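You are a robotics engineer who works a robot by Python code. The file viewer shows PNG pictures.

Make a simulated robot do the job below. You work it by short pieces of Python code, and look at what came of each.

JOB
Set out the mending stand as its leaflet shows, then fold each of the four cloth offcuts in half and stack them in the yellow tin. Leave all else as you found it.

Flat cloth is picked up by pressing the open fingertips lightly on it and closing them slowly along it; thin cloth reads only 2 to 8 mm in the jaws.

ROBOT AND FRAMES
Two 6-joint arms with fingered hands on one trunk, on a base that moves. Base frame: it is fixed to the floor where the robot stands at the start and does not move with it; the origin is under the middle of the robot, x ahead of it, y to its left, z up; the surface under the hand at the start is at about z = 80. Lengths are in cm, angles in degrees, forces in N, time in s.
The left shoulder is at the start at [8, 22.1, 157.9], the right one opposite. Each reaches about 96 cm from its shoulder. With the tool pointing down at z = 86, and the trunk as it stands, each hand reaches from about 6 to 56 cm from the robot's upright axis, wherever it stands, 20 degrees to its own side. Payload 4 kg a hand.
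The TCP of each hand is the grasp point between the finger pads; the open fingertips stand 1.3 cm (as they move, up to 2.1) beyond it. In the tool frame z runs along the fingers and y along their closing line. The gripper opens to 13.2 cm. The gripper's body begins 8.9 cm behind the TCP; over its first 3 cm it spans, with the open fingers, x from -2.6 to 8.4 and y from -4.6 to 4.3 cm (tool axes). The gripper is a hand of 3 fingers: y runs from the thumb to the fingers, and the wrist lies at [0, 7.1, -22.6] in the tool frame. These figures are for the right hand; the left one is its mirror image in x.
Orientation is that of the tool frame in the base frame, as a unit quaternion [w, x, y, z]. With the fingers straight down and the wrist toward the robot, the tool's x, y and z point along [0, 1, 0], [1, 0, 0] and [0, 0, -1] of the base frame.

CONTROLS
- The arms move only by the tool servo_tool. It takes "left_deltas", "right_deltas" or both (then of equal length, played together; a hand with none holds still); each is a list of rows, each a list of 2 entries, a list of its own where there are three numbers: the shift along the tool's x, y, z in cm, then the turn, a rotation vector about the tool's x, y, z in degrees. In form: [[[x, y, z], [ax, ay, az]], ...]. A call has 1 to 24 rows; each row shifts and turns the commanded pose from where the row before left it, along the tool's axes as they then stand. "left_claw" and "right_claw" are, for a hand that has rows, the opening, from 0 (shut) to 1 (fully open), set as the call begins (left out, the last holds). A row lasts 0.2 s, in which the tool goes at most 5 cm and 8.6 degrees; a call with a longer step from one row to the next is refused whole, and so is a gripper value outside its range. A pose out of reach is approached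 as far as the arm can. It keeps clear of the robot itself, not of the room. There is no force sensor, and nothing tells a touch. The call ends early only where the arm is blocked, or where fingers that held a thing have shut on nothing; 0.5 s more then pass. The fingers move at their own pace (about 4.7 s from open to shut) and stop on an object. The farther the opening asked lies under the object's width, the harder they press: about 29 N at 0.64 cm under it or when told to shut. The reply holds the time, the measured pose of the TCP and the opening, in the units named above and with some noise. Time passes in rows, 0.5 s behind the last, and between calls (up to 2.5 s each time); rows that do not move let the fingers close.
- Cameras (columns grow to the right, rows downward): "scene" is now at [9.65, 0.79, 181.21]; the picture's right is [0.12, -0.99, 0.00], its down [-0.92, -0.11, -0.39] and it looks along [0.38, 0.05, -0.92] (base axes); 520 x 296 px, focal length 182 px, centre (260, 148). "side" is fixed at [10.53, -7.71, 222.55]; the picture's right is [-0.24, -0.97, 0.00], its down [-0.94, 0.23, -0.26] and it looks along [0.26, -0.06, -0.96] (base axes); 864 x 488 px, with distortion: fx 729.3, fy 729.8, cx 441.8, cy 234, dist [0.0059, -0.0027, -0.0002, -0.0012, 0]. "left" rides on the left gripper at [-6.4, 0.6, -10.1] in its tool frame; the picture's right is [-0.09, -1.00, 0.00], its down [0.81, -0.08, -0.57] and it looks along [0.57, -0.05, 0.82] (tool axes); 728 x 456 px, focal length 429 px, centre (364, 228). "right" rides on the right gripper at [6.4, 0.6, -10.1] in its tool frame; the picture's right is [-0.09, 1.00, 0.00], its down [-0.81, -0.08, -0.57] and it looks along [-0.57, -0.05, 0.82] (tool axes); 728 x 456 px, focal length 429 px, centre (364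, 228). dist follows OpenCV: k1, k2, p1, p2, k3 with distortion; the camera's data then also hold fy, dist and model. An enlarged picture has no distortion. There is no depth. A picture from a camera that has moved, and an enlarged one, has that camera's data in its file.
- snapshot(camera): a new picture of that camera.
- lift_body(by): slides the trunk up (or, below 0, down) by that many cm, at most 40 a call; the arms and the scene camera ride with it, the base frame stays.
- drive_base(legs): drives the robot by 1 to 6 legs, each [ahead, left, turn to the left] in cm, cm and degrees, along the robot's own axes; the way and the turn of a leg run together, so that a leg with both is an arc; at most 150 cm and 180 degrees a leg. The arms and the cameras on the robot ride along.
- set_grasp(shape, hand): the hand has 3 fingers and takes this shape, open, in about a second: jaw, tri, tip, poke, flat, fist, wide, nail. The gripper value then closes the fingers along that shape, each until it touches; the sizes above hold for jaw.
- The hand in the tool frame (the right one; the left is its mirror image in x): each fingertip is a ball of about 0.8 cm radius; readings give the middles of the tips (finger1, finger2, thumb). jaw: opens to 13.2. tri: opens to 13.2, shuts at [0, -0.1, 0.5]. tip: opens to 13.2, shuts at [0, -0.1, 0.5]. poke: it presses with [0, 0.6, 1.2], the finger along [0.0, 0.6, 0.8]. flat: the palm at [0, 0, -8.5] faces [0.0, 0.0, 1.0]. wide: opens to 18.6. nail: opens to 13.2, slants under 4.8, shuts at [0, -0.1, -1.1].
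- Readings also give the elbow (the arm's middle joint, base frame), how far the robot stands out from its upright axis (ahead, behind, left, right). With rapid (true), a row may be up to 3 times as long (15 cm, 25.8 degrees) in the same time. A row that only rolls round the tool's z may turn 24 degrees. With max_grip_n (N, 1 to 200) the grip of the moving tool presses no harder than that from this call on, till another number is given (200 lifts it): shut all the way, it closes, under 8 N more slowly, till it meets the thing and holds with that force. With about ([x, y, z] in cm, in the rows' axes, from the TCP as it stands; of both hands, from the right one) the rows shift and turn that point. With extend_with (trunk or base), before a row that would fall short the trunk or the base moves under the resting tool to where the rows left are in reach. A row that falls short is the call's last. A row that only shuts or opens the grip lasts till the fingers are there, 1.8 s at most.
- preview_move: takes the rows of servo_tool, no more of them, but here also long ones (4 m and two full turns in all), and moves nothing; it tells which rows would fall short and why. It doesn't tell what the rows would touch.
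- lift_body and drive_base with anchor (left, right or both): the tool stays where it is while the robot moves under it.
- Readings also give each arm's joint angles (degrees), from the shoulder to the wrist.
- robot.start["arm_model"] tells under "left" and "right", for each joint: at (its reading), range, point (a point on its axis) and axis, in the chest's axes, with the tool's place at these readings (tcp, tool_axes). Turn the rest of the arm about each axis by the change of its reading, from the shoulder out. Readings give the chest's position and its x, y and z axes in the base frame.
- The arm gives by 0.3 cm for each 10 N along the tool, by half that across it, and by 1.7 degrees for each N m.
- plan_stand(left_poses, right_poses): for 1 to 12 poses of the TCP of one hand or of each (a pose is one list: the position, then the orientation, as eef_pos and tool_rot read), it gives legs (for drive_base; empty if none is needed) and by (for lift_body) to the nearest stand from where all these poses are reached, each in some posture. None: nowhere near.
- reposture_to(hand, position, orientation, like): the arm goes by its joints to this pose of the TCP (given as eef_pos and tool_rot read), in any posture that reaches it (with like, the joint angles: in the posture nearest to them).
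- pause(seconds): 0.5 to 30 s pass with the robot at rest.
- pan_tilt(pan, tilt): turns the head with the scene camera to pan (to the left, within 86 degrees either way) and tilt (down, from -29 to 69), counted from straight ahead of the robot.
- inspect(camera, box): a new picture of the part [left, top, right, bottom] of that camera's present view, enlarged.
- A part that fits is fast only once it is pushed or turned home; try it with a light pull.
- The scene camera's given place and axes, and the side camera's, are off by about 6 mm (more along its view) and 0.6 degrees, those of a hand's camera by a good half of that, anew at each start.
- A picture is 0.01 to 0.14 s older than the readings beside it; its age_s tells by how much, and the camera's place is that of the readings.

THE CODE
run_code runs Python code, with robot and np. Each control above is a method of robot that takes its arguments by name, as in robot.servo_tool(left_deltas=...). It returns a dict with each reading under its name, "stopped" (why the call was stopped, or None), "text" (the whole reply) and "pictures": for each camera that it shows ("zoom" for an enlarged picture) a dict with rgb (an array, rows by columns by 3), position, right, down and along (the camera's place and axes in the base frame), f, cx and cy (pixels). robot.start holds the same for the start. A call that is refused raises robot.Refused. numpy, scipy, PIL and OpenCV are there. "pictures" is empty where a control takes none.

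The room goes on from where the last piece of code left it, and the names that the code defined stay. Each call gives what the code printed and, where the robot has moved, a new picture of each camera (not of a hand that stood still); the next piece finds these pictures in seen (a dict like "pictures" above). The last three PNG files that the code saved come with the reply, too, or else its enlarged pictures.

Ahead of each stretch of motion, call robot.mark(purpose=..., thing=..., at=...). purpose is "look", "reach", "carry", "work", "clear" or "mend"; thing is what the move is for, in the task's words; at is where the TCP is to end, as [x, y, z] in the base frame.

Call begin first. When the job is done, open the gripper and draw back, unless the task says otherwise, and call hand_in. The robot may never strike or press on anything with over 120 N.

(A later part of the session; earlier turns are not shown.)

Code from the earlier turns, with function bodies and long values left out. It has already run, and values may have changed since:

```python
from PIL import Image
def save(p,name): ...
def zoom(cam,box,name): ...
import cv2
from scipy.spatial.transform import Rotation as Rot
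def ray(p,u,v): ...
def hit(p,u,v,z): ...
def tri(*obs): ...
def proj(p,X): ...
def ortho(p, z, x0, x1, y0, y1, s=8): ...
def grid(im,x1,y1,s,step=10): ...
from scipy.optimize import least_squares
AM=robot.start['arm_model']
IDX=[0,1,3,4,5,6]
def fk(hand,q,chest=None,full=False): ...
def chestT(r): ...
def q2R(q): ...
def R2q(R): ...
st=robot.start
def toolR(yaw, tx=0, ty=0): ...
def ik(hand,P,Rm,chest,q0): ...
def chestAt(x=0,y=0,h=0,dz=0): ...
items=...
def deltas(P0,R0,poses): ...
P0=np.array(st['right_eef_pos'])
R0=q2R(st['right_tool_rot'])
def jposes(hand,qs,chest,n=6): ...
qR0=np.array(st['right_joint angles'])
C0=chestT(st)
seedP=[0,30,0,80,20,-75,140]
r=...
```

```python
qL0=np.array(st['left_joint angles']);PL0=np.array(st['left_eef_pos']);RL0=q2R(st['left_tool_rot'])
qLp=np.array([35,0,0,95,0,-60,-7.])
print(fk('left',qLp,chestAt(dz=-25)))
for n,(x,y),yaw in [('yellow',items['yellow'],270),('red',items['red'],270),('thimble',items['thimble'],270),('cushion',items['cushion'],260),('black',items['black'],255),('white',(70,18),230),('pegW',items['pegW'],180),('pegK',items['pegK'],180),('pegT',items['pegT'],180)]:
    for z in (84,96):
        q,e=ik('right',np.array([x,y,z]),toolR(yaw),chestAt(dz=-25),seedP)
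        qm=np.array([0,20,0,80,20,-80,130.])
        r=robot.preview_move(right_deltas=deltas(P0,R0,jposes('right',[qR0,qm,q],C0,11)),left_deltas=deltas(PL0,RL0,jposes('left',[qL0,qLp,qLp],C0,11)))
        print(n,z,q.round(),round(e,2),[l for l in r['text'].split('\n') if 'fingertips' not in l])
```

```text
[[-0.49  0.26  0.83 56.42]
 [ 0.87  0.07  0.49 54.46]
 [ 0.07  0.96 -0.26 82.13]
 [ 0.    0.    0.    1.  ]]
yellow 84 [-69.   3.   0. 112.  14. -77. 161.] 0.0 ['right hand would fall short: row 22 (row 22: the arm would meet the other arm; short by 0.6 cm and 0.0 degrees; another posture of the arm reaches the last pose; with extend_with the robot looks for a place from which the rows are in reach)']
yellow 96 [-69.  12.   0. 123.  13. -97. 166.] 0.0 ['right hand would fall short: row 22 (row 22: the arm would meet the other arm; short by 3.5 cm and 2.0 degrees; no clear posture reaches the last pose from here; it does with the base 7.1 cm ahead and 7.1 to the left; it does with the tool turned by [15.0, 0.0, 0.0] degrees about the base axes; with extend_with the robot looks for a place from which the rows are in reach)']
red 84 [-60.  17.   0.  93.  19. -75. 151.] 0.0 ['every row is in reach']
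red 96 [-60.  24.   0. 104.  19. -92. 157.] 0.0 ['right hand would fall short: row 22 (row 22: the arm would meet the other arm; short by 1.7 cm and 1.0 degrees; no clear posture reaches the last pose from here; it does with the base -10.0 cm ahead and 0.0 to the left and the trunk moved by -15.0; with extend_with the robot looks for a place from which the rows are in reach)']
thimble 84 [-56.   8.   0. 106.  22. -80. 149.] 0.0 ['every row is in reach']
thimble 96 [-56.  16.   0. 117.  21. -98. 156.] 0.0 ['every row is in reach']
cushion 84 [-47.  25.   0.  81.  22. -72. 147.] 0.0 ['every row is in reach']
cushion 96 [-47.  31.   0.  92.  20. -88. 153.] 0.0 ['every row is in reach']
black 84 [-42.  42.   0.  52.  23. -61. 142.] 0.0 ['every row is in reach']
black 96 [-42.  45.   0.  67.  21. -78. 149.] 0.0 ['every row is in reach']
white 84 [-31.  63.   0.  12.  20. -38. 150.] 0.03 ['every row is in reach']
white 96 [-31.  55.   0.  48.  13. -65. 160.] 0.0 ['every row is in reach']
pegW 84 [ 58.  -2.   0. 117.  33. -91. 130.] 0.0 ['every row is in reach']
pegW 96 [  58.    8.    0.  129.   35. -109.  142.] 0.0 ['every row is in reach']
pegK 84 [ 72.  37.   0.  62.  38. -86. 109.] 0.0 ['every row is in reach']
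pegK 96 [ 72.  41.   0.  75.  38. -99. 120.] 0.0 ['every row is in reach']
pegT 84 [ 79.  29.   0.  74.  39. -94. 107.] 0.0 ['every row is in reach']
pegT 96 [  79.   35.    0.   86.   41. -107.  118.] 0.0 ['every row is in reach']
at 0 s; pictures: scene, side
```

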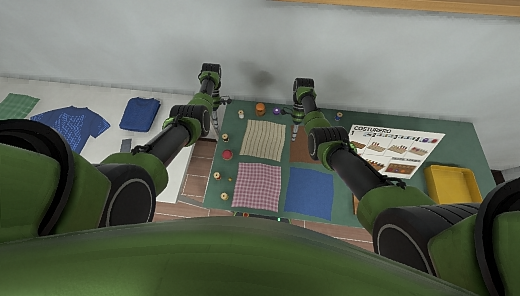

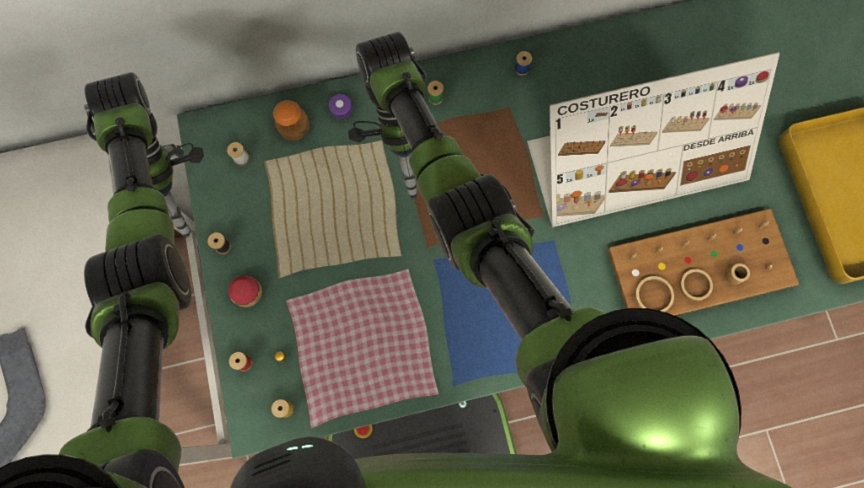

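```python
def margin(hand,q):
    m=AM[hand]; return min(min(q[j]-m['range'][j][0],m['range'][j][1]-q[j]) for j in IDX)
def segd(a,b,c,d):
    A=a+np.linspace(0,1,30)[:,None]*(b-a);B=c+np.linspace(0,1,60)[:,None]*(d-c)
    return np.linalg.norm(A[:,None]-B[None],axis=2).min()
def leafd(hand,q,C):
    T,p=fk(hand,q,C,True)
    c=np.array([58.7,-38,105.4]);d=np.array([58.7,-80,105.4]);e=np.array([43.4,-38,80])
    return min(min(segd(a,b,c,d),segd(a,b,c,e)) for a,b in ((p[3],p[5]),(p[5],T[:3,3]-T[:3,2]*9)))
for dz in (-30,-35):
  for ty in (0,15,25):
    for sgn in (1,):
      print('dz',dz,'ty',ty, 'wrist off at yaw180',(toolR(180,0,ty)@np.array([0,7.1,-22.6])).round(1))
      for n,zs,yaws in [('yellow',(83.5,89),range(230,320,10)),('white',(83.5,),range(210,300,10)),('mush',(88,),range(200,290,10)),('tape',(81.5,),range(190,280,10)),('green',(83.5,),range(180,280,10)),('blue',(83.5,),range(150,240,10)),('pegW',(85,96),(160,170,180)),('pegK',(85,96),(170,180))]:
        out=[]
        for yaw in yaws:
            ms=[]
            for z in zs:
                q,e=ik('right',np.array([*items[n],z]),toolR(yaw,0,ty),chestAt(dz=dz),seedP)
                ms.append(margin('right',q) if e<.05 else -e)
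            if min(ms)>0: out.append('%d:%d'%(yaw,min(ms))+('(L%.0f)'%leafd('right',q,chestAt(dz=dz)) if n=='blue' else ''))
        print('  ',n,*out)
```

```text
dz -30 ty 0 wrist off at yaw180 [-7.1  0.  22.6]
   yellow 270:7 280:15 290:16 300:12 310:8
   white
   mush 210:1
   tape 210:15
   green 190:4 200:16 210:28 220:39 230:41 240:37 250:31 260:14
   blue 170:0(L2) 180:14(L2) 190:26(L3) 200:17(L4)
   pegW 160:4 170:1
   pegK 170:15 180:11
dz -30 ty 15 wrist off at yaw180 [-7.1  5.8 21.8]
   yellow 270:10 280:19 290:21 300:21 310:17
   white
   mush 220:9 230:24 240:37 250:36 260:34 270:28 280:12
   tape 210:5 220:21 230:36 240:37 250:35 260:30 270:20
   green 190:2 200:14 210:27 220:39 230:46 240:41 250:36 260:31 270:26
   blue 180:8(L5) 190:22(L4) 200:36(L2) 210:44(L1) 220:42(L1) 230:38(L1)
   pegW 160:7 170:6 180:6
   pegK 170:20 180:17
dz -30 ty 25 wrist off at yaw180 [-7.1  9.6 20.5]
   yellow 270:9 280:20 290:19 300:18 310:18
   white 240:17 250:28 260:32 270:32 280:29 290:21
   mush 220:6 230:21 240:36 250:49 260:49 270:47 280:44
   tape 210:0 220:17 230:33 240:47 250:48 260:47 270:44
   green 190:0 200:13 210:26 220:40 230:52 240:47 250:42 260:36 270:30
   blue 180:4(L8) 190:19(L6) 200:34(L5) 210:49(L3) 220:54(L2) 230:51(L0)
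   pegW 160:5 170:4 180:3
   pegK 170:26 180:22
dz -35 ty 0 wrist off at yaw180 [-7.1  0.  22.6]
   yellow 270:5 280:11 290:8 300:5 310:2
   white
   mush 210:0 220:13 230:22
   tape 210:11 220:24 230:23
   green 190:3 200:14 210:25 220:35 230:35 240:31 250:27 260:24 270:18
   blue 180:11(L0) 190:23(L1) 200:33(L1) 210:25(L2)
   pegW
   pegK 170:10 180:6
dz -35 ty 15 wrist off at yaw180 [-7.1  5.8 21.8]
   yellow 260:1 270:10 280:16 290:15 300:13 310:9
   white 230:10 240:23 250:26 260:25 270:19
   mush 220:10 230:23 240:35 250:43 260:41 270:37 280:30
   tape 210:7 220:20 230:33 240:46 250:44 260:41 270:36
   green 190:3 200:14 210:26 220:37 230:39 240:35 250:31 260:25 270:20
   blue 180:9(L5) 190:21(L4) 200:34(L2) 210:46(L1) 220:45(L0) 230:40(L1)
   pegW 160:0
   pegK 170:15 180:11
dz -35 ty 25 wrist off at yaw180 [-7.1  9.6 20.5]
   yellow 260:2 270:11 280:16 290:15 300:14 310:14
   white 230:5 240:22 250:38 260:42 270:43 280:41 290:36
   mush 220:8 230:22 240:35 250:47 260:47 270:43 280:38
   tape 210:3 220:18 230:32 240:46 250:53 260:48 270:43
   green 190:2 200:14 210:26 220:38 230:45 240:41 250:36 260:31 270:25
   blue 180:7(L8) 190:20(L7) 200:34(L5) 210:46(L4) 220:49(L2) 230:44(L0)
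   pegW 160:2 170:1 180:0
   pegK 170:20 180:17
at 0 s; pictures: none, as the robot has not moved
```

```python
for bx,dz in ((2,-28),(5,-20),(5,-25),(8,-15),(8,-20),(8,-25)):
  for ty in (0,10):
      print('bx',bx,'dz',dz,'ty',ty)
      C=chestAt(x=bx,dz=dz)
      for n,zs,yaws in [('yellow',(83.5,89),range(260,330,10)),('white',(83.5,),range(220,280,10)),('mush',(88,),range(220,260,10)),('tape',(81.5,),range(210,250,10)),('blue',(84,),range(170,230,10)),('pegW',(85,93),(160,170,180)),('pegK',(85,93),(170,180)),('pegT',(83,93),(150,180))]:
        out=[]
        for yaw in yaws:
            ms=[]
            for z in zs:
                q,e=ik('right',np.array([*items[n],z]),toolR(yaw,0,ty),C,seedP)
                ms.append(margin('right',q) if e<.05 else -e)
            if min(ms)>0: out.append('%d:%d'%(yaw,min(ms))+('(L%.0f)'%leafd('right',q,C) if n=='blue' else ''))
        print('  ',n,*out,end=' |')
      print()
```

```text
bx 2 dz -28 ty 0
   yellow 270:5 280:14 290:19 300:16 310:11 320:6 |   white |   mush 220:14 230:25 240:11 |   tape 210:12 220:27 230:18 |   blue 170:0(L2) 180:13(L2) 190:26(L2) 200:33(L3) 210:25(L4) |   pegW 160:11 170:8 180:4 |   pegK 170:18 180:14 |   pegT 150:19 180:6 |
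bx 2 dz -28 ty 10
   yellow 270:7 280:16 290:23 300:21 310:17 320:13 |   white |   mush 220:10 230:24 240:37 250:36 |   tape 210:7 220:22 230:36 240:36 |   blue 180:10(L4) 190:24(L2) 200:37(L2) 210:44(L1) 220:41(L2) |   pegW 160:9 170:10 180:10 |   pegK 170:22 180:18 |   pegT 150:23 180:11 |
bx 5 dz -20 ty 0
   yellow 270:4 280:14 290:25 300:29 310:24 320:18 |   white |   mush 220:14 230:25 240:14 |   tape 210:16 220:16 |   blue 170:2(L4) 180:17(L4) 190:32(L5) 200:28(L5) 210:17(L7) |   pegW 160:18 170:19 180:13 |   pegK 170:25 180:20 |   pegT 150:23 180:12 |
bx 5 dz -20 ty 10
   yellow 270:2 280:14 290:25 300:30 310:31 320:26 |   white |   mush 220:9 230:24 240:37 250:35 |   tape 210:6 220:24 230:32 240:30 |   blue 180:12(L5) 190:27(L4) 200:41(L3) 210:41(L3) 220:38(L4) |   pegW 160:14 170:15 180:16 |   pegK 170:30 180:25 |   pegT 150:26 180:18 |
bx 5 dz -25 ty 0
   yellow 270:2 280:12 290:21 300:21 310:17 320:12 |   white |   mush 220:11 230:24 240:35 250:29 |   tape 210:11 220:25 230:35 240:29 |   blue 170:1(L2) 180:14(L2) 190:27(L2) 200:39(L3) 210:38(L3) 220:31(L4) |   pegW 160:13 170:11 180:6 |   pegK 170:19 180:14 |   pegT 150:21 180:7 |
bx 5 dz -25 ty 10
   yellow 270:2 280:13 290:23 300:25 310:23 320:19 |   white 230:10 240:25 250:24 260:20 |   mush 220:9 230:22 240:35 250:46 |   tape 210:6 220:21 230:35 240:45 |   blue 180:11(L4) 190:24(L3) 200:37(L2) 210:49(L1) 220:47(L2) |   pegW 160:9 170:10 180:11 |   pegK 170:24 180:19 |   pegT 150:26 180:12 |
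bx 8 dz -15 ty 0
   yellow 270:0 280:12 290:24 300:30 310:31 320:27 |   white |   mush 220:14 230:30 240:23 |   tape 210:17 220:15 |   blue 170:4(L5) 180:20(L5) 190:34(L6) 200:29(L6) 210:19(L8) |   pegW 160:22 170:23 180:18 |   pegK 170:27 180:23 |   pegT 150:20 180:16 |
bx 8 dz -15 ty 10
   yellow 280:10 290:23 300:25 310:28 320:30 |   white |   mush 220:7 230:23 240:39 250:38 |   tape 210:4 220:24 230:31 240:29 |   blue 180:13(L6) 190:30(L5) 200:43(L4) 210:41(L4) 220:38(L5) |   pegW 160:19 170:19 180:20 |   pegK 170:29 180:28 |   pegT 150:23 180:19 |
bx 8 dz -20 ty 0
   yellow 270:0 280:10 290:21 300:30 310:25 320:20 |   white 220:0 |   mush 220:11 230:24 240:37 250:36 |   tape 210:11 220:26 230:37 240:32 |   blue 170:2(L3) 180:16(L3) 190:29(L3) 200:42(L3) 210:41(L4) 220:35(L5) |   pegW 160:16 170:16 180:11 |   pegK 170:23 180:18 |   pegT 150:20 180:10 |
bx 8 dz -20 ty 10
   yellow 280:9 290:21 300:26 310:28 320:28 |   white 230:7 240:25 250:26 260:23 270:13 |   mush 220:7 230:21 240:35 250:47 |   tape 210:5 220:21 230:36 240:46 |   blue 180:12(L4) 190:27(L3) 200:40(L2) 210:52(L2) 220:50(L2) |   pegW 160:12 170:13 180:14 |   pegK 170:28 180:22 |   pegT 150:23 180:15 |
bx 8 dz -25 ty 0
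   yellow 280:8 290:18 300:23 310:18 320:14 |   white 230:12 240:26 250:28 260:16 |   mush 220:9 230:21 240:32 250:43 |   tape 210:9 220:22 230:34 240:46 |   blue 170:1(L2) 180:14(L1) 190:26(L1) 200:37(L1) 210:43(L2) 220:39(L2) |   pegW 160:11 170:8 180:3 |   pegK 170:17 180:12 |   pegT 150:19 180:5 |
bx 8 dz -25 ty 10
   yellow 280:9 290:19 300:24 310:25 320:20 |   white 230:7 240:22 250:36 260:41 270:38 |   mush 220:7 230:20 240:32 250:43 |   tape 210:5 220:19 230:32 240:45 |   blue 180:12(L4) 190:24(L3) 200:37(L1) 210:47(L1) 220:43(L1) |   pegW 160:7 170:8 180:9 |   pegK 170:22 180:17 |   pegT 150:23 180:10 |
at 0 s; pictures: none, as the robot has not moved
```

```python
from scipy.interpolate import CubicSpline, PchipInterpolator
from scipy.spatial.transform import Slerp
STATE=dict(robot.start); LOG=[]
def upd(r):
    for k,v in r.items():
        if k not in('pictures','text','stopped'): STATE[k]=v
    if r.get('stopped'): print('STOPPED:',r['stopped'])
    return r
def cur(hand): return np.array(STATE[hand+'_eef_pos'],float),q2R(STATE[hand+'_tool_rot'])
def curq(hand): return np.array(STATE[hand+'_joint angles'],float)
def show():
    for h in('left','right'):
        P,Rm=cur(h); print(h,P,'yaw %.1f'%(np.degrees(np.arctan2(Rm[1,1],Rm[0,1]))%360),'z',Rm[:,2].round(3),'gap',STATE[h+'_finger_gap'],'q',curq(h)[IDX].round())
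    print('t',STATE['time_s'],'chest',STATE['chest position'],'base',STATE['robot x, y, heading'])
def ang(Ra,Rb): return np.degrees(np.linalg.norm(Rot.from_matrix(Ra.T@Rb).as_rotvec()))
def profile(n,a_in,a_out):
    v=np.ones(n)
    for i in range(n):
        v[i]=min(1,(i+1)/(a_in+1.),(n-i)/(a_out+1.))
    return np.cumsum(v)/v.sum(), v.sum()
def timed(dense,vmax=4.85,wmax=8.3,a_in=1,a_out=2,n=None):
    # dense: dict hand -> list of (P,R) of equal length; gives hand -> poses, one a row
    hs=list(dense); N=len(dense[hs[0]]); ds=np.zeros(N)
    for h in hs:
        D=dense[h]
        ds[1:]=np.maximum(ds[1:],[max(np.linalg.norm(D[i+1][0]-D[i][0])/vmax,ang(D[i][1],D[i+1][1])/wmax) for i in range(N-1)])
    s=np.cumsum(ds+1e-9)
    if n is None:
        n=1
        while profile(n,a_in,a_out)[1]<s[-1]: n+=1
    u=profile(n,a_in,a_out)[0]*s[-1]; u=np.clip(u,s[0],s[-1]); out={}
    for h in hs:
        D=dense[h]; Ps=np.array([d[0] for d in D]); sl=Slerp(s,Rot.from_matrix([d[1] for d in D]))
        out[h]=[(np.array([np.interp(t,s,Ps[:,k]) for k in range(3)]),sl(t).as_matrix()) for t in u]
    return out
def fixends(D,A,B):
    # blend a model path so that it starts at pose A and ends at pose B exactly
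    out=[];N=len(D)
    dA=A[0]-D[0][0];dB=B[0]-D[-1][0]
    rA=Rot.from_matrix(A[1]@D[0][1].T).as_rotvec();rB=Rot.from_matrix(B[1]@D[-1][1].T).as_rotvec()
    for i,(P,Rm) in enumerate(D):
        t=i/(N-1); out.append((P+dA*(1-t)+dB*t,Rot.from_rotvec(rA*(1-t)+rB*t).as_matrix()@Rm))
    return out
def jdense(hand,qs,C,N=120):
    qs=np.array(qs,float); d=np.r_[0,np.cumsum(np.linalg.norm(np.diff(qs,axis=0),axis=1)+1e-6)]
    f=PchipInterpolator(d,qs) if len(qs)>2 else (lambda t: qs[0]+(qs[1]-qs[0])*t/d[-1])
    out=[]
    for t in np.linspace(0,d[-1],N):
        T=fk(hand,f(t),C); out.append((T[:3,3],T[:3,:3]))
    return out
def cdense(way,rad=4.0,N=160):
    # way: list of (P,R); polyline with rounded corners
    Ps=[np.array(w[0],float) for w in way]
    L=[max(np.linalg.norm(Ps[i+1]-Ps[i]),1e-3) for i in range(len(Ps)-1)]
    Lr=[max(L[i],ang(way[i][1],way[i+1][1])*0.3) for i in range(len(L))]
    k=np.r_[0,np.cumsum(Lr)]; sl=Slerp(k,Rot.from_matrix([w[1] for w in way]))
    rads=rad if hasattr(rad,'__len__') else [rad]*(len(Ps)-2)
    def lin(t):
        t=min(max(t,0),k[-1]); return np.array([np.interp(t,k,[p[j] for p in Ps]) for j in range(3)]),sl(t)
    out=[]
    for t in np.linspace(0,k[-1],N):
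        P,Q=lin(t)
        for i in range(1,len(Ps)-1):
            r0=min(rads[i-1],Lr[i-1]*(0.5 if i>1 else 0.9)); r1=min(rads[i-1]*1.0,Lr[i]*(0.5 if i<len(Ps)-2 else 0.9))
            if k[i]-r0<t<k[i]+r1:
                u=(t-k[i]+r0)/(r0+r1); (a,Qa),(b,Qb),(c,Qc)=lin(k[i]-r0),lin(k[i]),lin(k[i]+r1)
                P=(1-u)**2*a+2*u*(1-u)*b+u*u*c
                Q=Rot.from_rotvec((1-u)**2*(Qa*Qb.inv()).as_rotvec()+u*u*(Qc*Qb.inv()).as_rotvec())*Qb
        out.append((P,Q.as_matrix()))
    return out
# obstacles: upright cylinders (x,y,r,ztop)
OBS=dict(yellow=(21.5,20.7,1.7,84.8),red=(32,26.8,1.7,84.8),black=(56,26.8,1.7,84.8),white=(74,20,1.7,84.8),green=(77.5,-22.5,1.7,84.8),blue=(79.5,-42,1.7,84.8),thimble=(31.5,19.5,1,82.3),cushion=(45.5,24,3.1,84),mush=(78.5,8.5,3.6,90),tape=(80,-2,2.4,82.3))
LEAF=dict(xb=43.4,xt=58.7,zt=105.5,y0=-38.,y1=-80.5); WALL=86.5; ZT=80.
def leafdist(X):
    a=np.array([LEAF['xb'],80.]);b=np.array([LEAF['xt'],LEAF['zt']]);p=X[[0,2]]
    t=np.clip((p-a)@(b-a)/((b-a)@(b-a)),0,1); d=np.linalg.norm(p-a-t*(b-a))
    return np.hypot(d,max(0,X[1]-LEAF['y0'],LEAF['y1']-X[1]))
def spheres(hand,P,Rm,gap,q=None,C=None):
    s=1 if hand=='right' else -1; g=gap/2+.8; kn=max(g*.75+1.2,3.5)
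    L=[('tip',(1.2,g,.9),.85),('tip',(-1.2,g,.9),.85),('tip',(0,-g,.9),.85),
       ('fing',(1.3,(g+kn)/2+.3,-2.5),1.3),('fing',(-1.3,(g+kn)/2+.3,-2.5),1.3),('fing',(0,-(g+kn)/2-.3,-2.5),1.3),
       ('kn',(1.3,kn,-6),1.6),('kn',(-1.3,kn,-6),1.6),('kn',(0,-kn,-6),1.6),('body',(0,0,-12),4.2),('body',(0,3,-17),4.3),('cam',(6.9*s,.6,-10.8),2.4),('cam',(6*s,1,-15),2.)]
    out=[(n,P+Rm@np.array(c),r) for n,c,r in L]; W=P+Rm@np.array([0,7.1,-22.6]); out.append(('wrist',W,5.))
    if q is not None:
        T,p=fk(hand,q,C,True)
        for t in np.linspace(0,1,14): out.append(('fore',p[3]*(1-t)+W*t,4.2 if t>.55 else (3.6 if t>.35 else 5.2)))
    return out
def check(hand,poses,gap=6,skip=(),C=None,q0=None,verbose=True):
    C=chestT(STATE) if C is None else C; q=curq(hand) if q0 is None else q0; worst={}; mm=(999,0); Q=[]; jump=0
    for i,(P,Rm) in enumerate(poses):
        qn,e=ik(hand,P,Rm,C,q); jump=max(jump,np.abs(qn-q).max()); q=qn; Q.append(q); m=margin(hand,q) if e<.1 else -e
        if m<mm[0]: mm=(round(m,1),i,q[IDX].round().tolist())
        for n,X,r in spheres(hand,P,Rm,gap,q,C):
            ds={'leaf':leafdist(X)-r,'wall':WALL-X[0]-r,'table':X[2]-r-ZT}
            for k,(x,y,rr,zt) in OBS.items():
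                if k not in skip: ds[k]=np.hypot(max(0,np.hypot(X[0]-x,X[1]-y)-rr),max(0,X[2]-zt))-r
            for k,d in ds.items():
                if d<worst.get(k,(4,))[0]: worst[k]=(round(float(d),1),n,i)
    if verbose: print(hand,len(poses),'rows; joint margin',mm,'max step %.0f'%jump,'end q',q[IDX].round(),'near:',worst)
    return Q
def play(T,claw=None,base=None,preview=False,**kw):
    # T: hand -> poses
    rows={h:deltas(*(cur(h) if base is None or h not in base else base[h]),T[h]) for h in T}
    n=len(next(iter(rows.values()))); k=int(np.ceil(n/24)); cuts=np.linspace(0,n,k+1).round().astype(int)
    if preview:
        a={}
        for h in T:
            ps=T[h] if n<=24 else [T[h][i] for i in np.linspace(0,n-1,24).round().astype(int)]
            a[h+'_deltas']=deltas(*cur(h),ps)
        r=robot.preview_move(**a); print([l for l in r['text'].split('\n') if 'fingertips' not in l]); return r
    for i in range(k):
        a={h+'_deltas':rows[h][cuts[i]:cuts[i+1]] for h in rows}
        if claw and i==0: a.update({h+'_claw':float(v) for h,v in claw.items()})
        r=upd(robot.servo_tool(**a,**kw)); LOG.append(r['text'])
        if r['stopped']: break
    return r
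DZ=-20
C0=chestT(STATE)
PR=np.array([21.5,20.7,93-DZ]);RR=toolR(280)
qR,e=ik('right',PR,RR,C0,seedP);print(qR,e)
PL=np.array([42,66,100-DZ]);RL=toolR(185)
qL,e=ik('left',PL,RL,C0,[55,40,0,70,-25,-85,-130]);print(qL,e)
D={'right':fixends(jdense('right',[curq('right'),qR],C0),cur('right'),(PR,RR)),'left':fixends(jdense('left',[curq('left'),qL],C0),cur('left'),(PL,RL))}
T1=timed(D)
for h in T1: check(h,T1[h],gap=10); print(np.array([p[0] for p in T1[h]])[::2].T)
play(T1,preview=True);
```

```text
[-67.66   5.82   0.   115.6   20.15 -86.32 152.78] 9.702169154575527e-10
[  52.27   25.42    0.    103.22   12.    -90.91 -172.  ] 17.82040944507959
right 25 rows; joint margin (np.float64(1.3), 0, [-12.0, 40.0, 36.0, 7.0, -114.0, 14.0]) max step 6 end q [-68.   6. 116.  20. -86. 153.] near: {}
[[ 59.72  60.09  59.59  58.21  56.01  53.04  49.41  45.2   40.5   35.42  30.01  24.38  21.5 ]
 [-10.72  -7.09  -3.39   0.28   3.82   7.15  10.22  13.    15.43  17.49  19.14  20.31  20.7 ]
 [ 96.97  97.49  98.42  99.61 100.95 102.34 103.75 105.18 106.64 108.2  109.93 111.9  113.  ]]
left 25 rows; joint margin (-17.8, 24, [52.0, 25.0, 103.0, 12.0, -91.0, -172.0]) max step 9 end q [  52.   25.  103.   12.  -91. -172.] near: {}
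[[ 62.19  63.96  64.95  65.07  64.32  62.76  60.54  57.78  54.65  51.24  47.65  43.91  42.  ]
 [ 29.46  31.39  33.7   36.35  39.27  42.4   45.7   49.15  52.72  56.42  60.23  64.08  66.  ]
 [ 98.77 100.25 102.34 104.75 107.23 109.58 111.68 113.48 115.01 116.38 117.71 119.17 120.  ]]
['left hand would fall short: row 18, 19, 20, 21, 22, 23, 24 (row 18: joint 6 at its end (1 is at the shoulder); short by 1.5 cm and 5.0 degrees; another posture of the arm reaches the last pose; with extend_with the robot looks for a place from which the rows are in reach)']
at 0 s; pictures: scene, side
```

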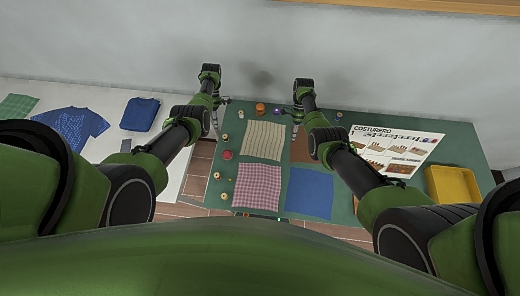

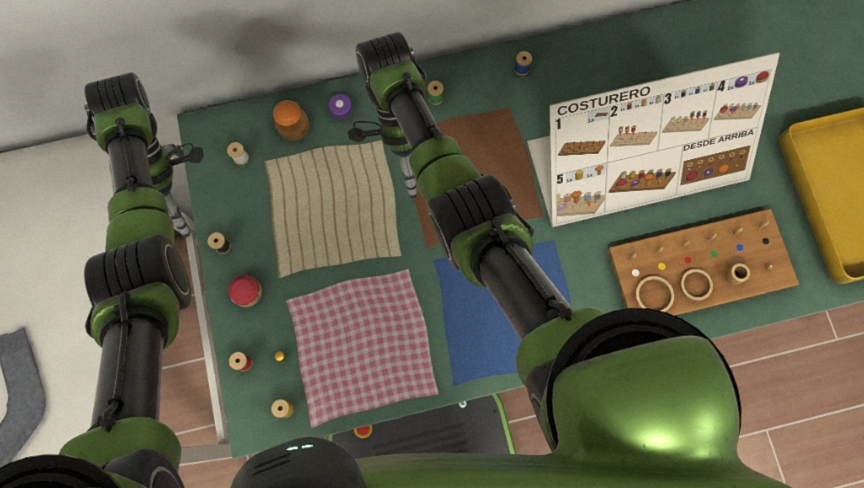

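```python
def overlay_tips(hand,name):
    P,Rm=cur(hand); tips=[P+Rm@np.array(t) for t in STATE[hand+'_fingertips']]
    p=robot.snapshot(camera=hand)['pictures'][hand]; ims=[]
    for X in (tips[2],(tips[0]+tips[1])/2):
        u,v=proj(p,X); b=[max(0,u-110),max(0,v-69),min(728,u+110),min(456,v+69)]
        z=robot.inspect(camera=hand,box=[float(x) for x in b])['pictures']['zoom']; im=np.clip(np.asarray(z['rgb']).astype(float)*1.8,0,255).astype(np.uint8)
        for Y in tips:
            d=Y-z['position']; n=d/np.linalg.norm(d); a=np.cross(n,[0,0,1.]);a/=np.linalg.norm(a);c=np.cross(n,a)
            pts=np.array([proj(z,Y+.8*(a*np.cos(t)+c*np.sin(t))) for t in np.linspace(0,2*np.pi,40)])
            cv2.polylines(im,[pts.round().astype(np.int32)],True,(255,255,0),1)
        ims.append(im)
    Image.fromarray(np.hstack(ims)).save(name)
overlay_tips('right','a.png'); overlay_tips('left','b.png')
PL=np.array([42,66,100-DZ]);RL=toolR(175)
qL,e=ik('left',PL,RL,C0,[55,40,0,70,20,-85,130]);print(qL,e)
D={'right':fixends(jdense('right',[curq('right'),qR],C0),cur('right'),(PR,RR)),'left':fixends(jdense('left',[curq('left'),qL],C0),cur('left'),(PL,RL))}
T1=timed(D,a_out=1)
for h in T1: check(h,T1[h],gap=10); print(np.array([p[0] for p in T1[h]])[::2].T)
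play(T1,preview=True);
```

```text
[  58.82   28.83    0.     94.59   35.94 -100.67  130.35] 5.835295359007253e-10
right 23 rows; joint margin (np.float64(1.3), 0, [-11.0, 40.0, 36.0, 7.0, -114.0, 14.0]) max step 7 end q [-68.   6. 116.  20. -86. 153.] near: {}
[[ 59.71  60.09  59.66  58.37  56.21  53.21  49.38  44.79  39.47  33.47  26.84  21.5 ]
 [-10.76  -7.27  -3.67  -0.03   3.54   6.99  10.24  13.23  15.9   18.15  19.87  20.7 ]
 [ 96.97  97.46  98.34  99.5  100.84 102.27 103.76 105.31 106.96 108.81 111.01 113.  ]]
left 23 rows; joint margin (np.float64(1.6), 0, [8.0, 45.0, 30.0, -4.0, -113.0, -4.0]) max step 7 end q [  59.   29.   95.   36. -101.  130.] near: {}
[[ 62.13  63.44  63.77  63.16  61.68  59.49  56.76  53.69  50.46  47.25  44.17  42.  ]
 [ 30.3   35.47  40.71  45.79  50.52  54.73  58.3   61.18  63.35  64.84  65.71  66.  ]
 [ 98.79 100.09 101.69 103.5  105.41 107.38 109.38 111.39 113.46 115.64 118.02 120.  ]]
['every row is in reach']
at 0 s; pictures: scene, side, a.png, b.png
```

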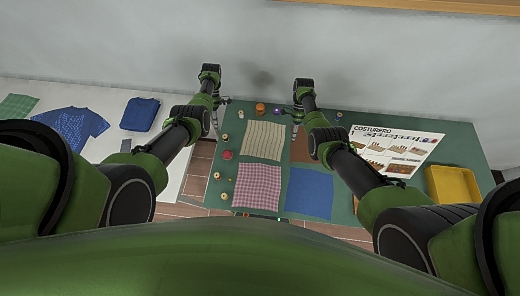

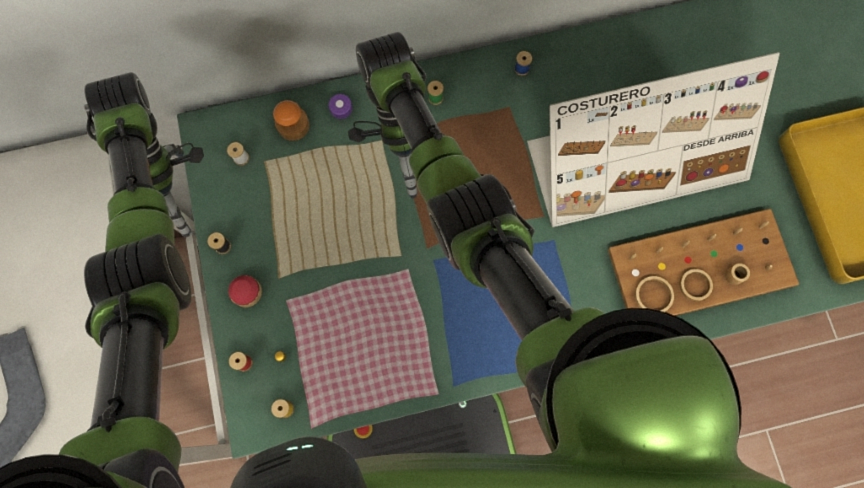

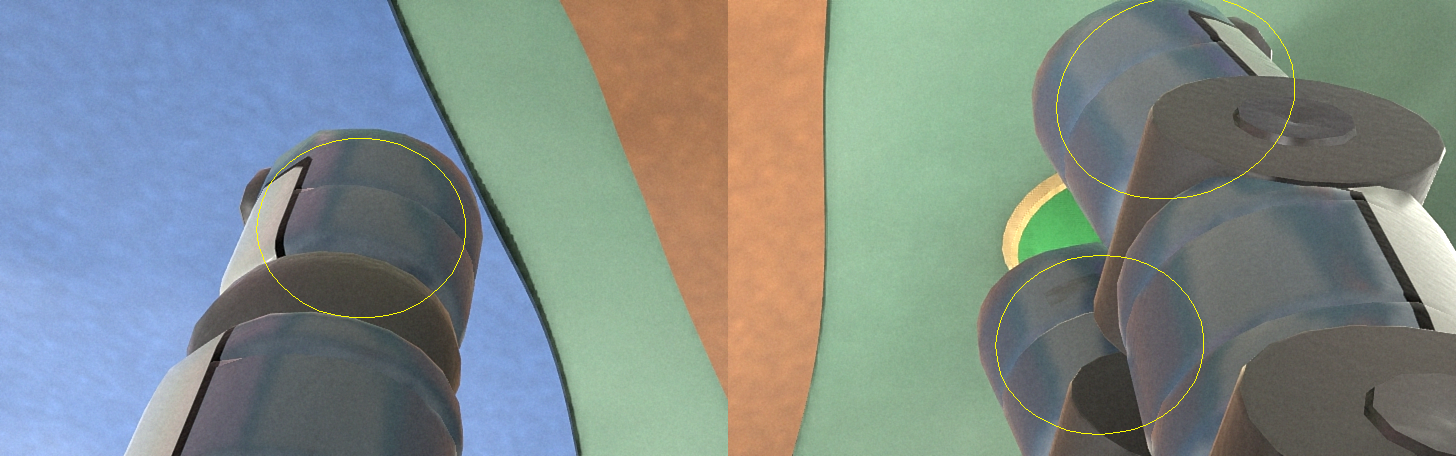

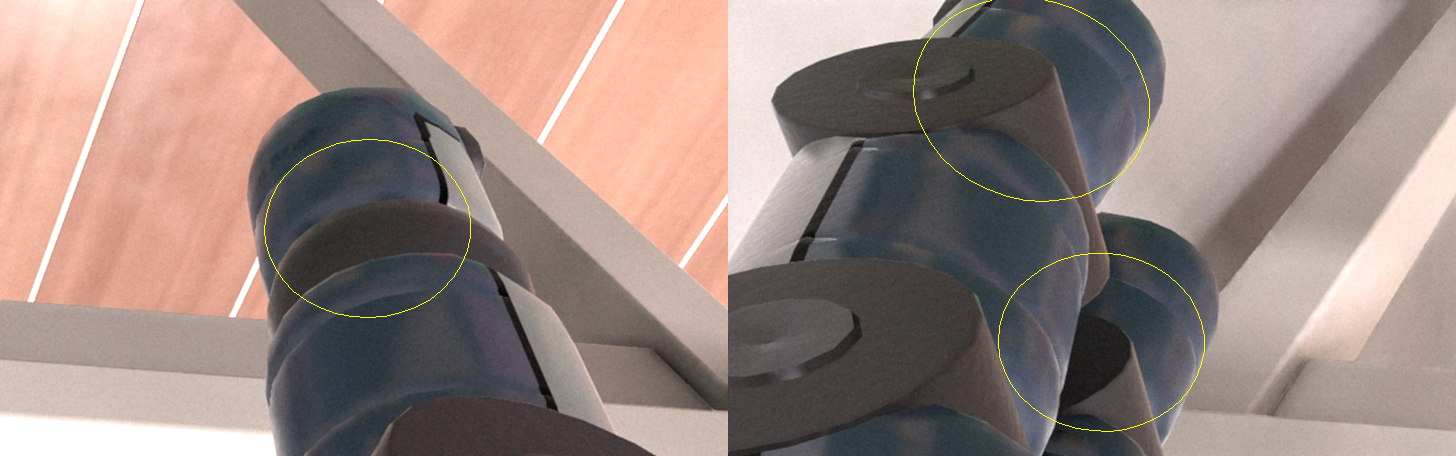

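```python
def hires(cam,k=2):
    # mosaic of enlarged tiles, as one pinhole picture
    p=robot.snapshot(camera=cam)['pictures'][cam]; H,W=p['rgb'].shape[:2]
    out=np.zeros((H*k,W*k,3),np.uint8); f=p['f']*k; cx=W*k/2; cy=H*k/2; pos=[];ax=[]
    for i in range(k):
        for j in range(k):
            z=robot.inspect(camera=cam,box=[max(0,W*j/k-4),max(0,H*i/k-3),min(W,W*(j+1)/k+4),min(H,H*(i+1)/k+3)])['pictures']['zoom']
            s=f/z['f']; M=np.array([[s,0,cx-z['cx']*s+.5*s-.5],[0,s,cy-z['cy']*s+.5*s-.5]])
            w=cv2.warpAffine(np.asarray(z['rgb']).astype(np.uint8),M,(W*k,H*k),flags=cv2.INTER_LINEAR,borderMode=cv2.BORDER_REPLICATE)
            out[H*i:H*(i+1),W*j:W*(j+1)]=w[H*i:H*(i+1),W*j:W*(j+1)]
            pos.append(z['position']);ax.append([z['right'],z['down'],z['along']])
    A=np.mean(ax,0);U,_,Vt=np.linalg.svd(A);A=U@Vt
    return dict(rgb=out,position=np.mean(pos,0),right=A[0],down=A[1],along=A[2],f=f,cx=cx,cy=cy,cam=cam,spread=np.std(pos,0))
V={}
V['r0']=hires('right',3);V['l0']=hires('left',3);V['s0']=hires('side',4)
print(V['r0']['spread'],V['s0']['spread'])
robot.mark(purpose='reach',thing='yellow spool',at=[21.5,20.7,83.7])
r=play(T1,claw={'right':0.5,'left':0.5}); show()
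if not r['stopped']:
    V['r1']=hires('right',3)
    r=upd(robot.lift_body(by=DZ)); show()
    V['r2']=hires('right',3); save(V['r1'],'a.png')
```

```text
[0. 0. 0.] [0. 0. 0.]
left [ 41.7   65.94 120.1 ] yaw 174.9 z [ 0. -0. -1.] gap 6.54 q [  59.   28.   96.   36. -101.  130.]
right [ 21.26  20.63 113.17] yaw 280.0 z [-0.  0. -1.] gap 6.57 q [-68.   5. 117.  20. -86. 153.]
t 6.2 chest [0.22, 0.31, 157.89] base [-0.0, 0.23, 0.2]
left [ 41.72  65.94 100.21] yaw 174.9 z [ 0. -0. -1.] gap 6.54 q [  59.   28.   96.   36. -102.  131.]
right [21.33 20.6  93.29] yaw 280.0 z [-0.  0. -1.] gap 6.57 q [-68.   5. 117.  20. -87. 153.]
t 9.1 chest [0.23, 0.3, 137.91] base [-0.0, 0.23, 0.2]
at 9 s; pictures: scene, right, left, side
```

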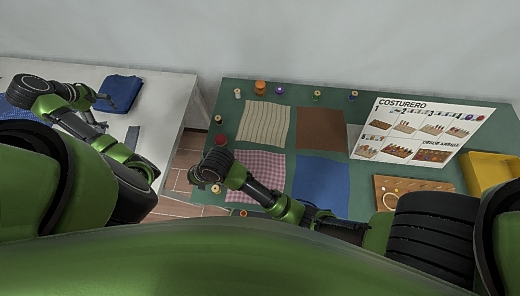

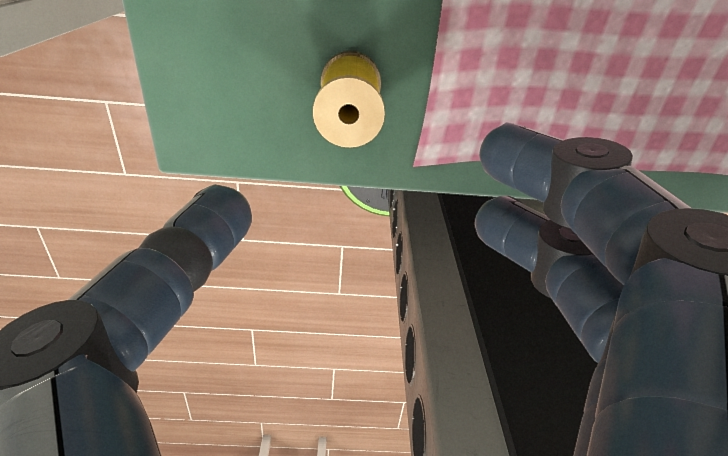

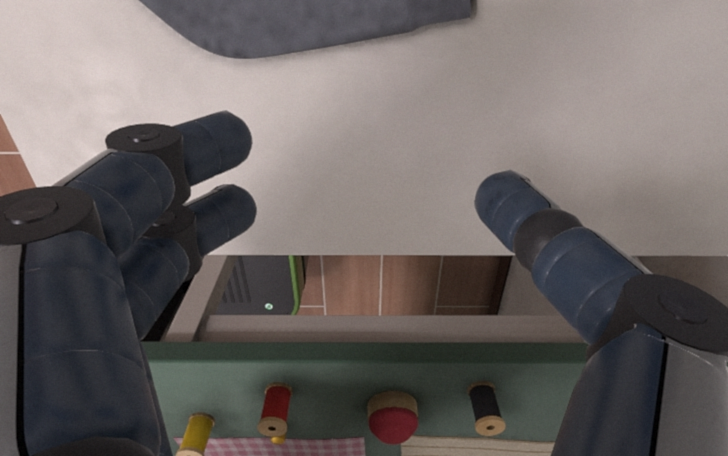

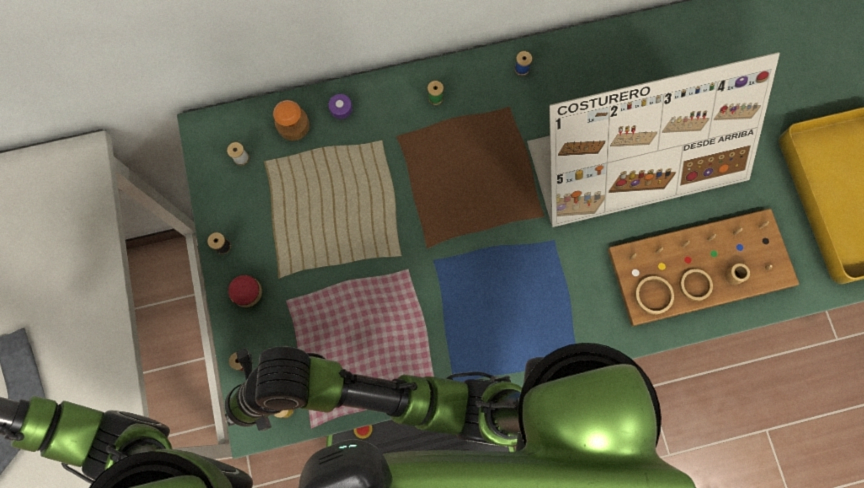

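```python
def small(p,name,k=0.6,g=1.0):
    im=np.clip(255*(np.asarray(p['rgb'])/255.)**g,0,255).astype(np.uint8); Image.fromarray(cv2.resize(im,None,fx=k,fy=k,interpolation=cv2.INTER_AREA)).save(name)
V['s1']=hires('side',4); V['l2']=hires('left',3); V['c2']=hires('scene',4)
small(V['r1'],'a.png',2/3,.7); small(V['r2'],'b.png',2/3,.7); small(V['c2'],'c.png',.75)
for k in('r1','r2'): print({a:b for a,b in V[k].items() if a!='rgb'})
```

```text
{'position': array([ 27.68,  21.16, 123.21]), 'right': array([ 0.08, -1.  , -0.  ]), 'down': array([-0.81, -0.07,  0.58]), 'along': array([-0.58, -0.05, -0.82]), 'f': 1286.1, 'cx': 1092.0, 'cy': 684.0, 'cam': 'right', 'spread': array([0., 0., 0.])}
{'position': array([ 27.74,  21.12, 103.32]), 'right': array([ 0.08, -1.  , -0.  ]), 'down': array([-0.81, -0.07,  0.58]), 'along': array([-0.58, -0.04, -0.82]), 'f': 1286.1, 'cx': 1092.0, 'cy': 684.0, 'cam': 'right', 'spread': array([0., 0., 0.])}
at 9 s; pictures: a.png, b.png, c.png
```

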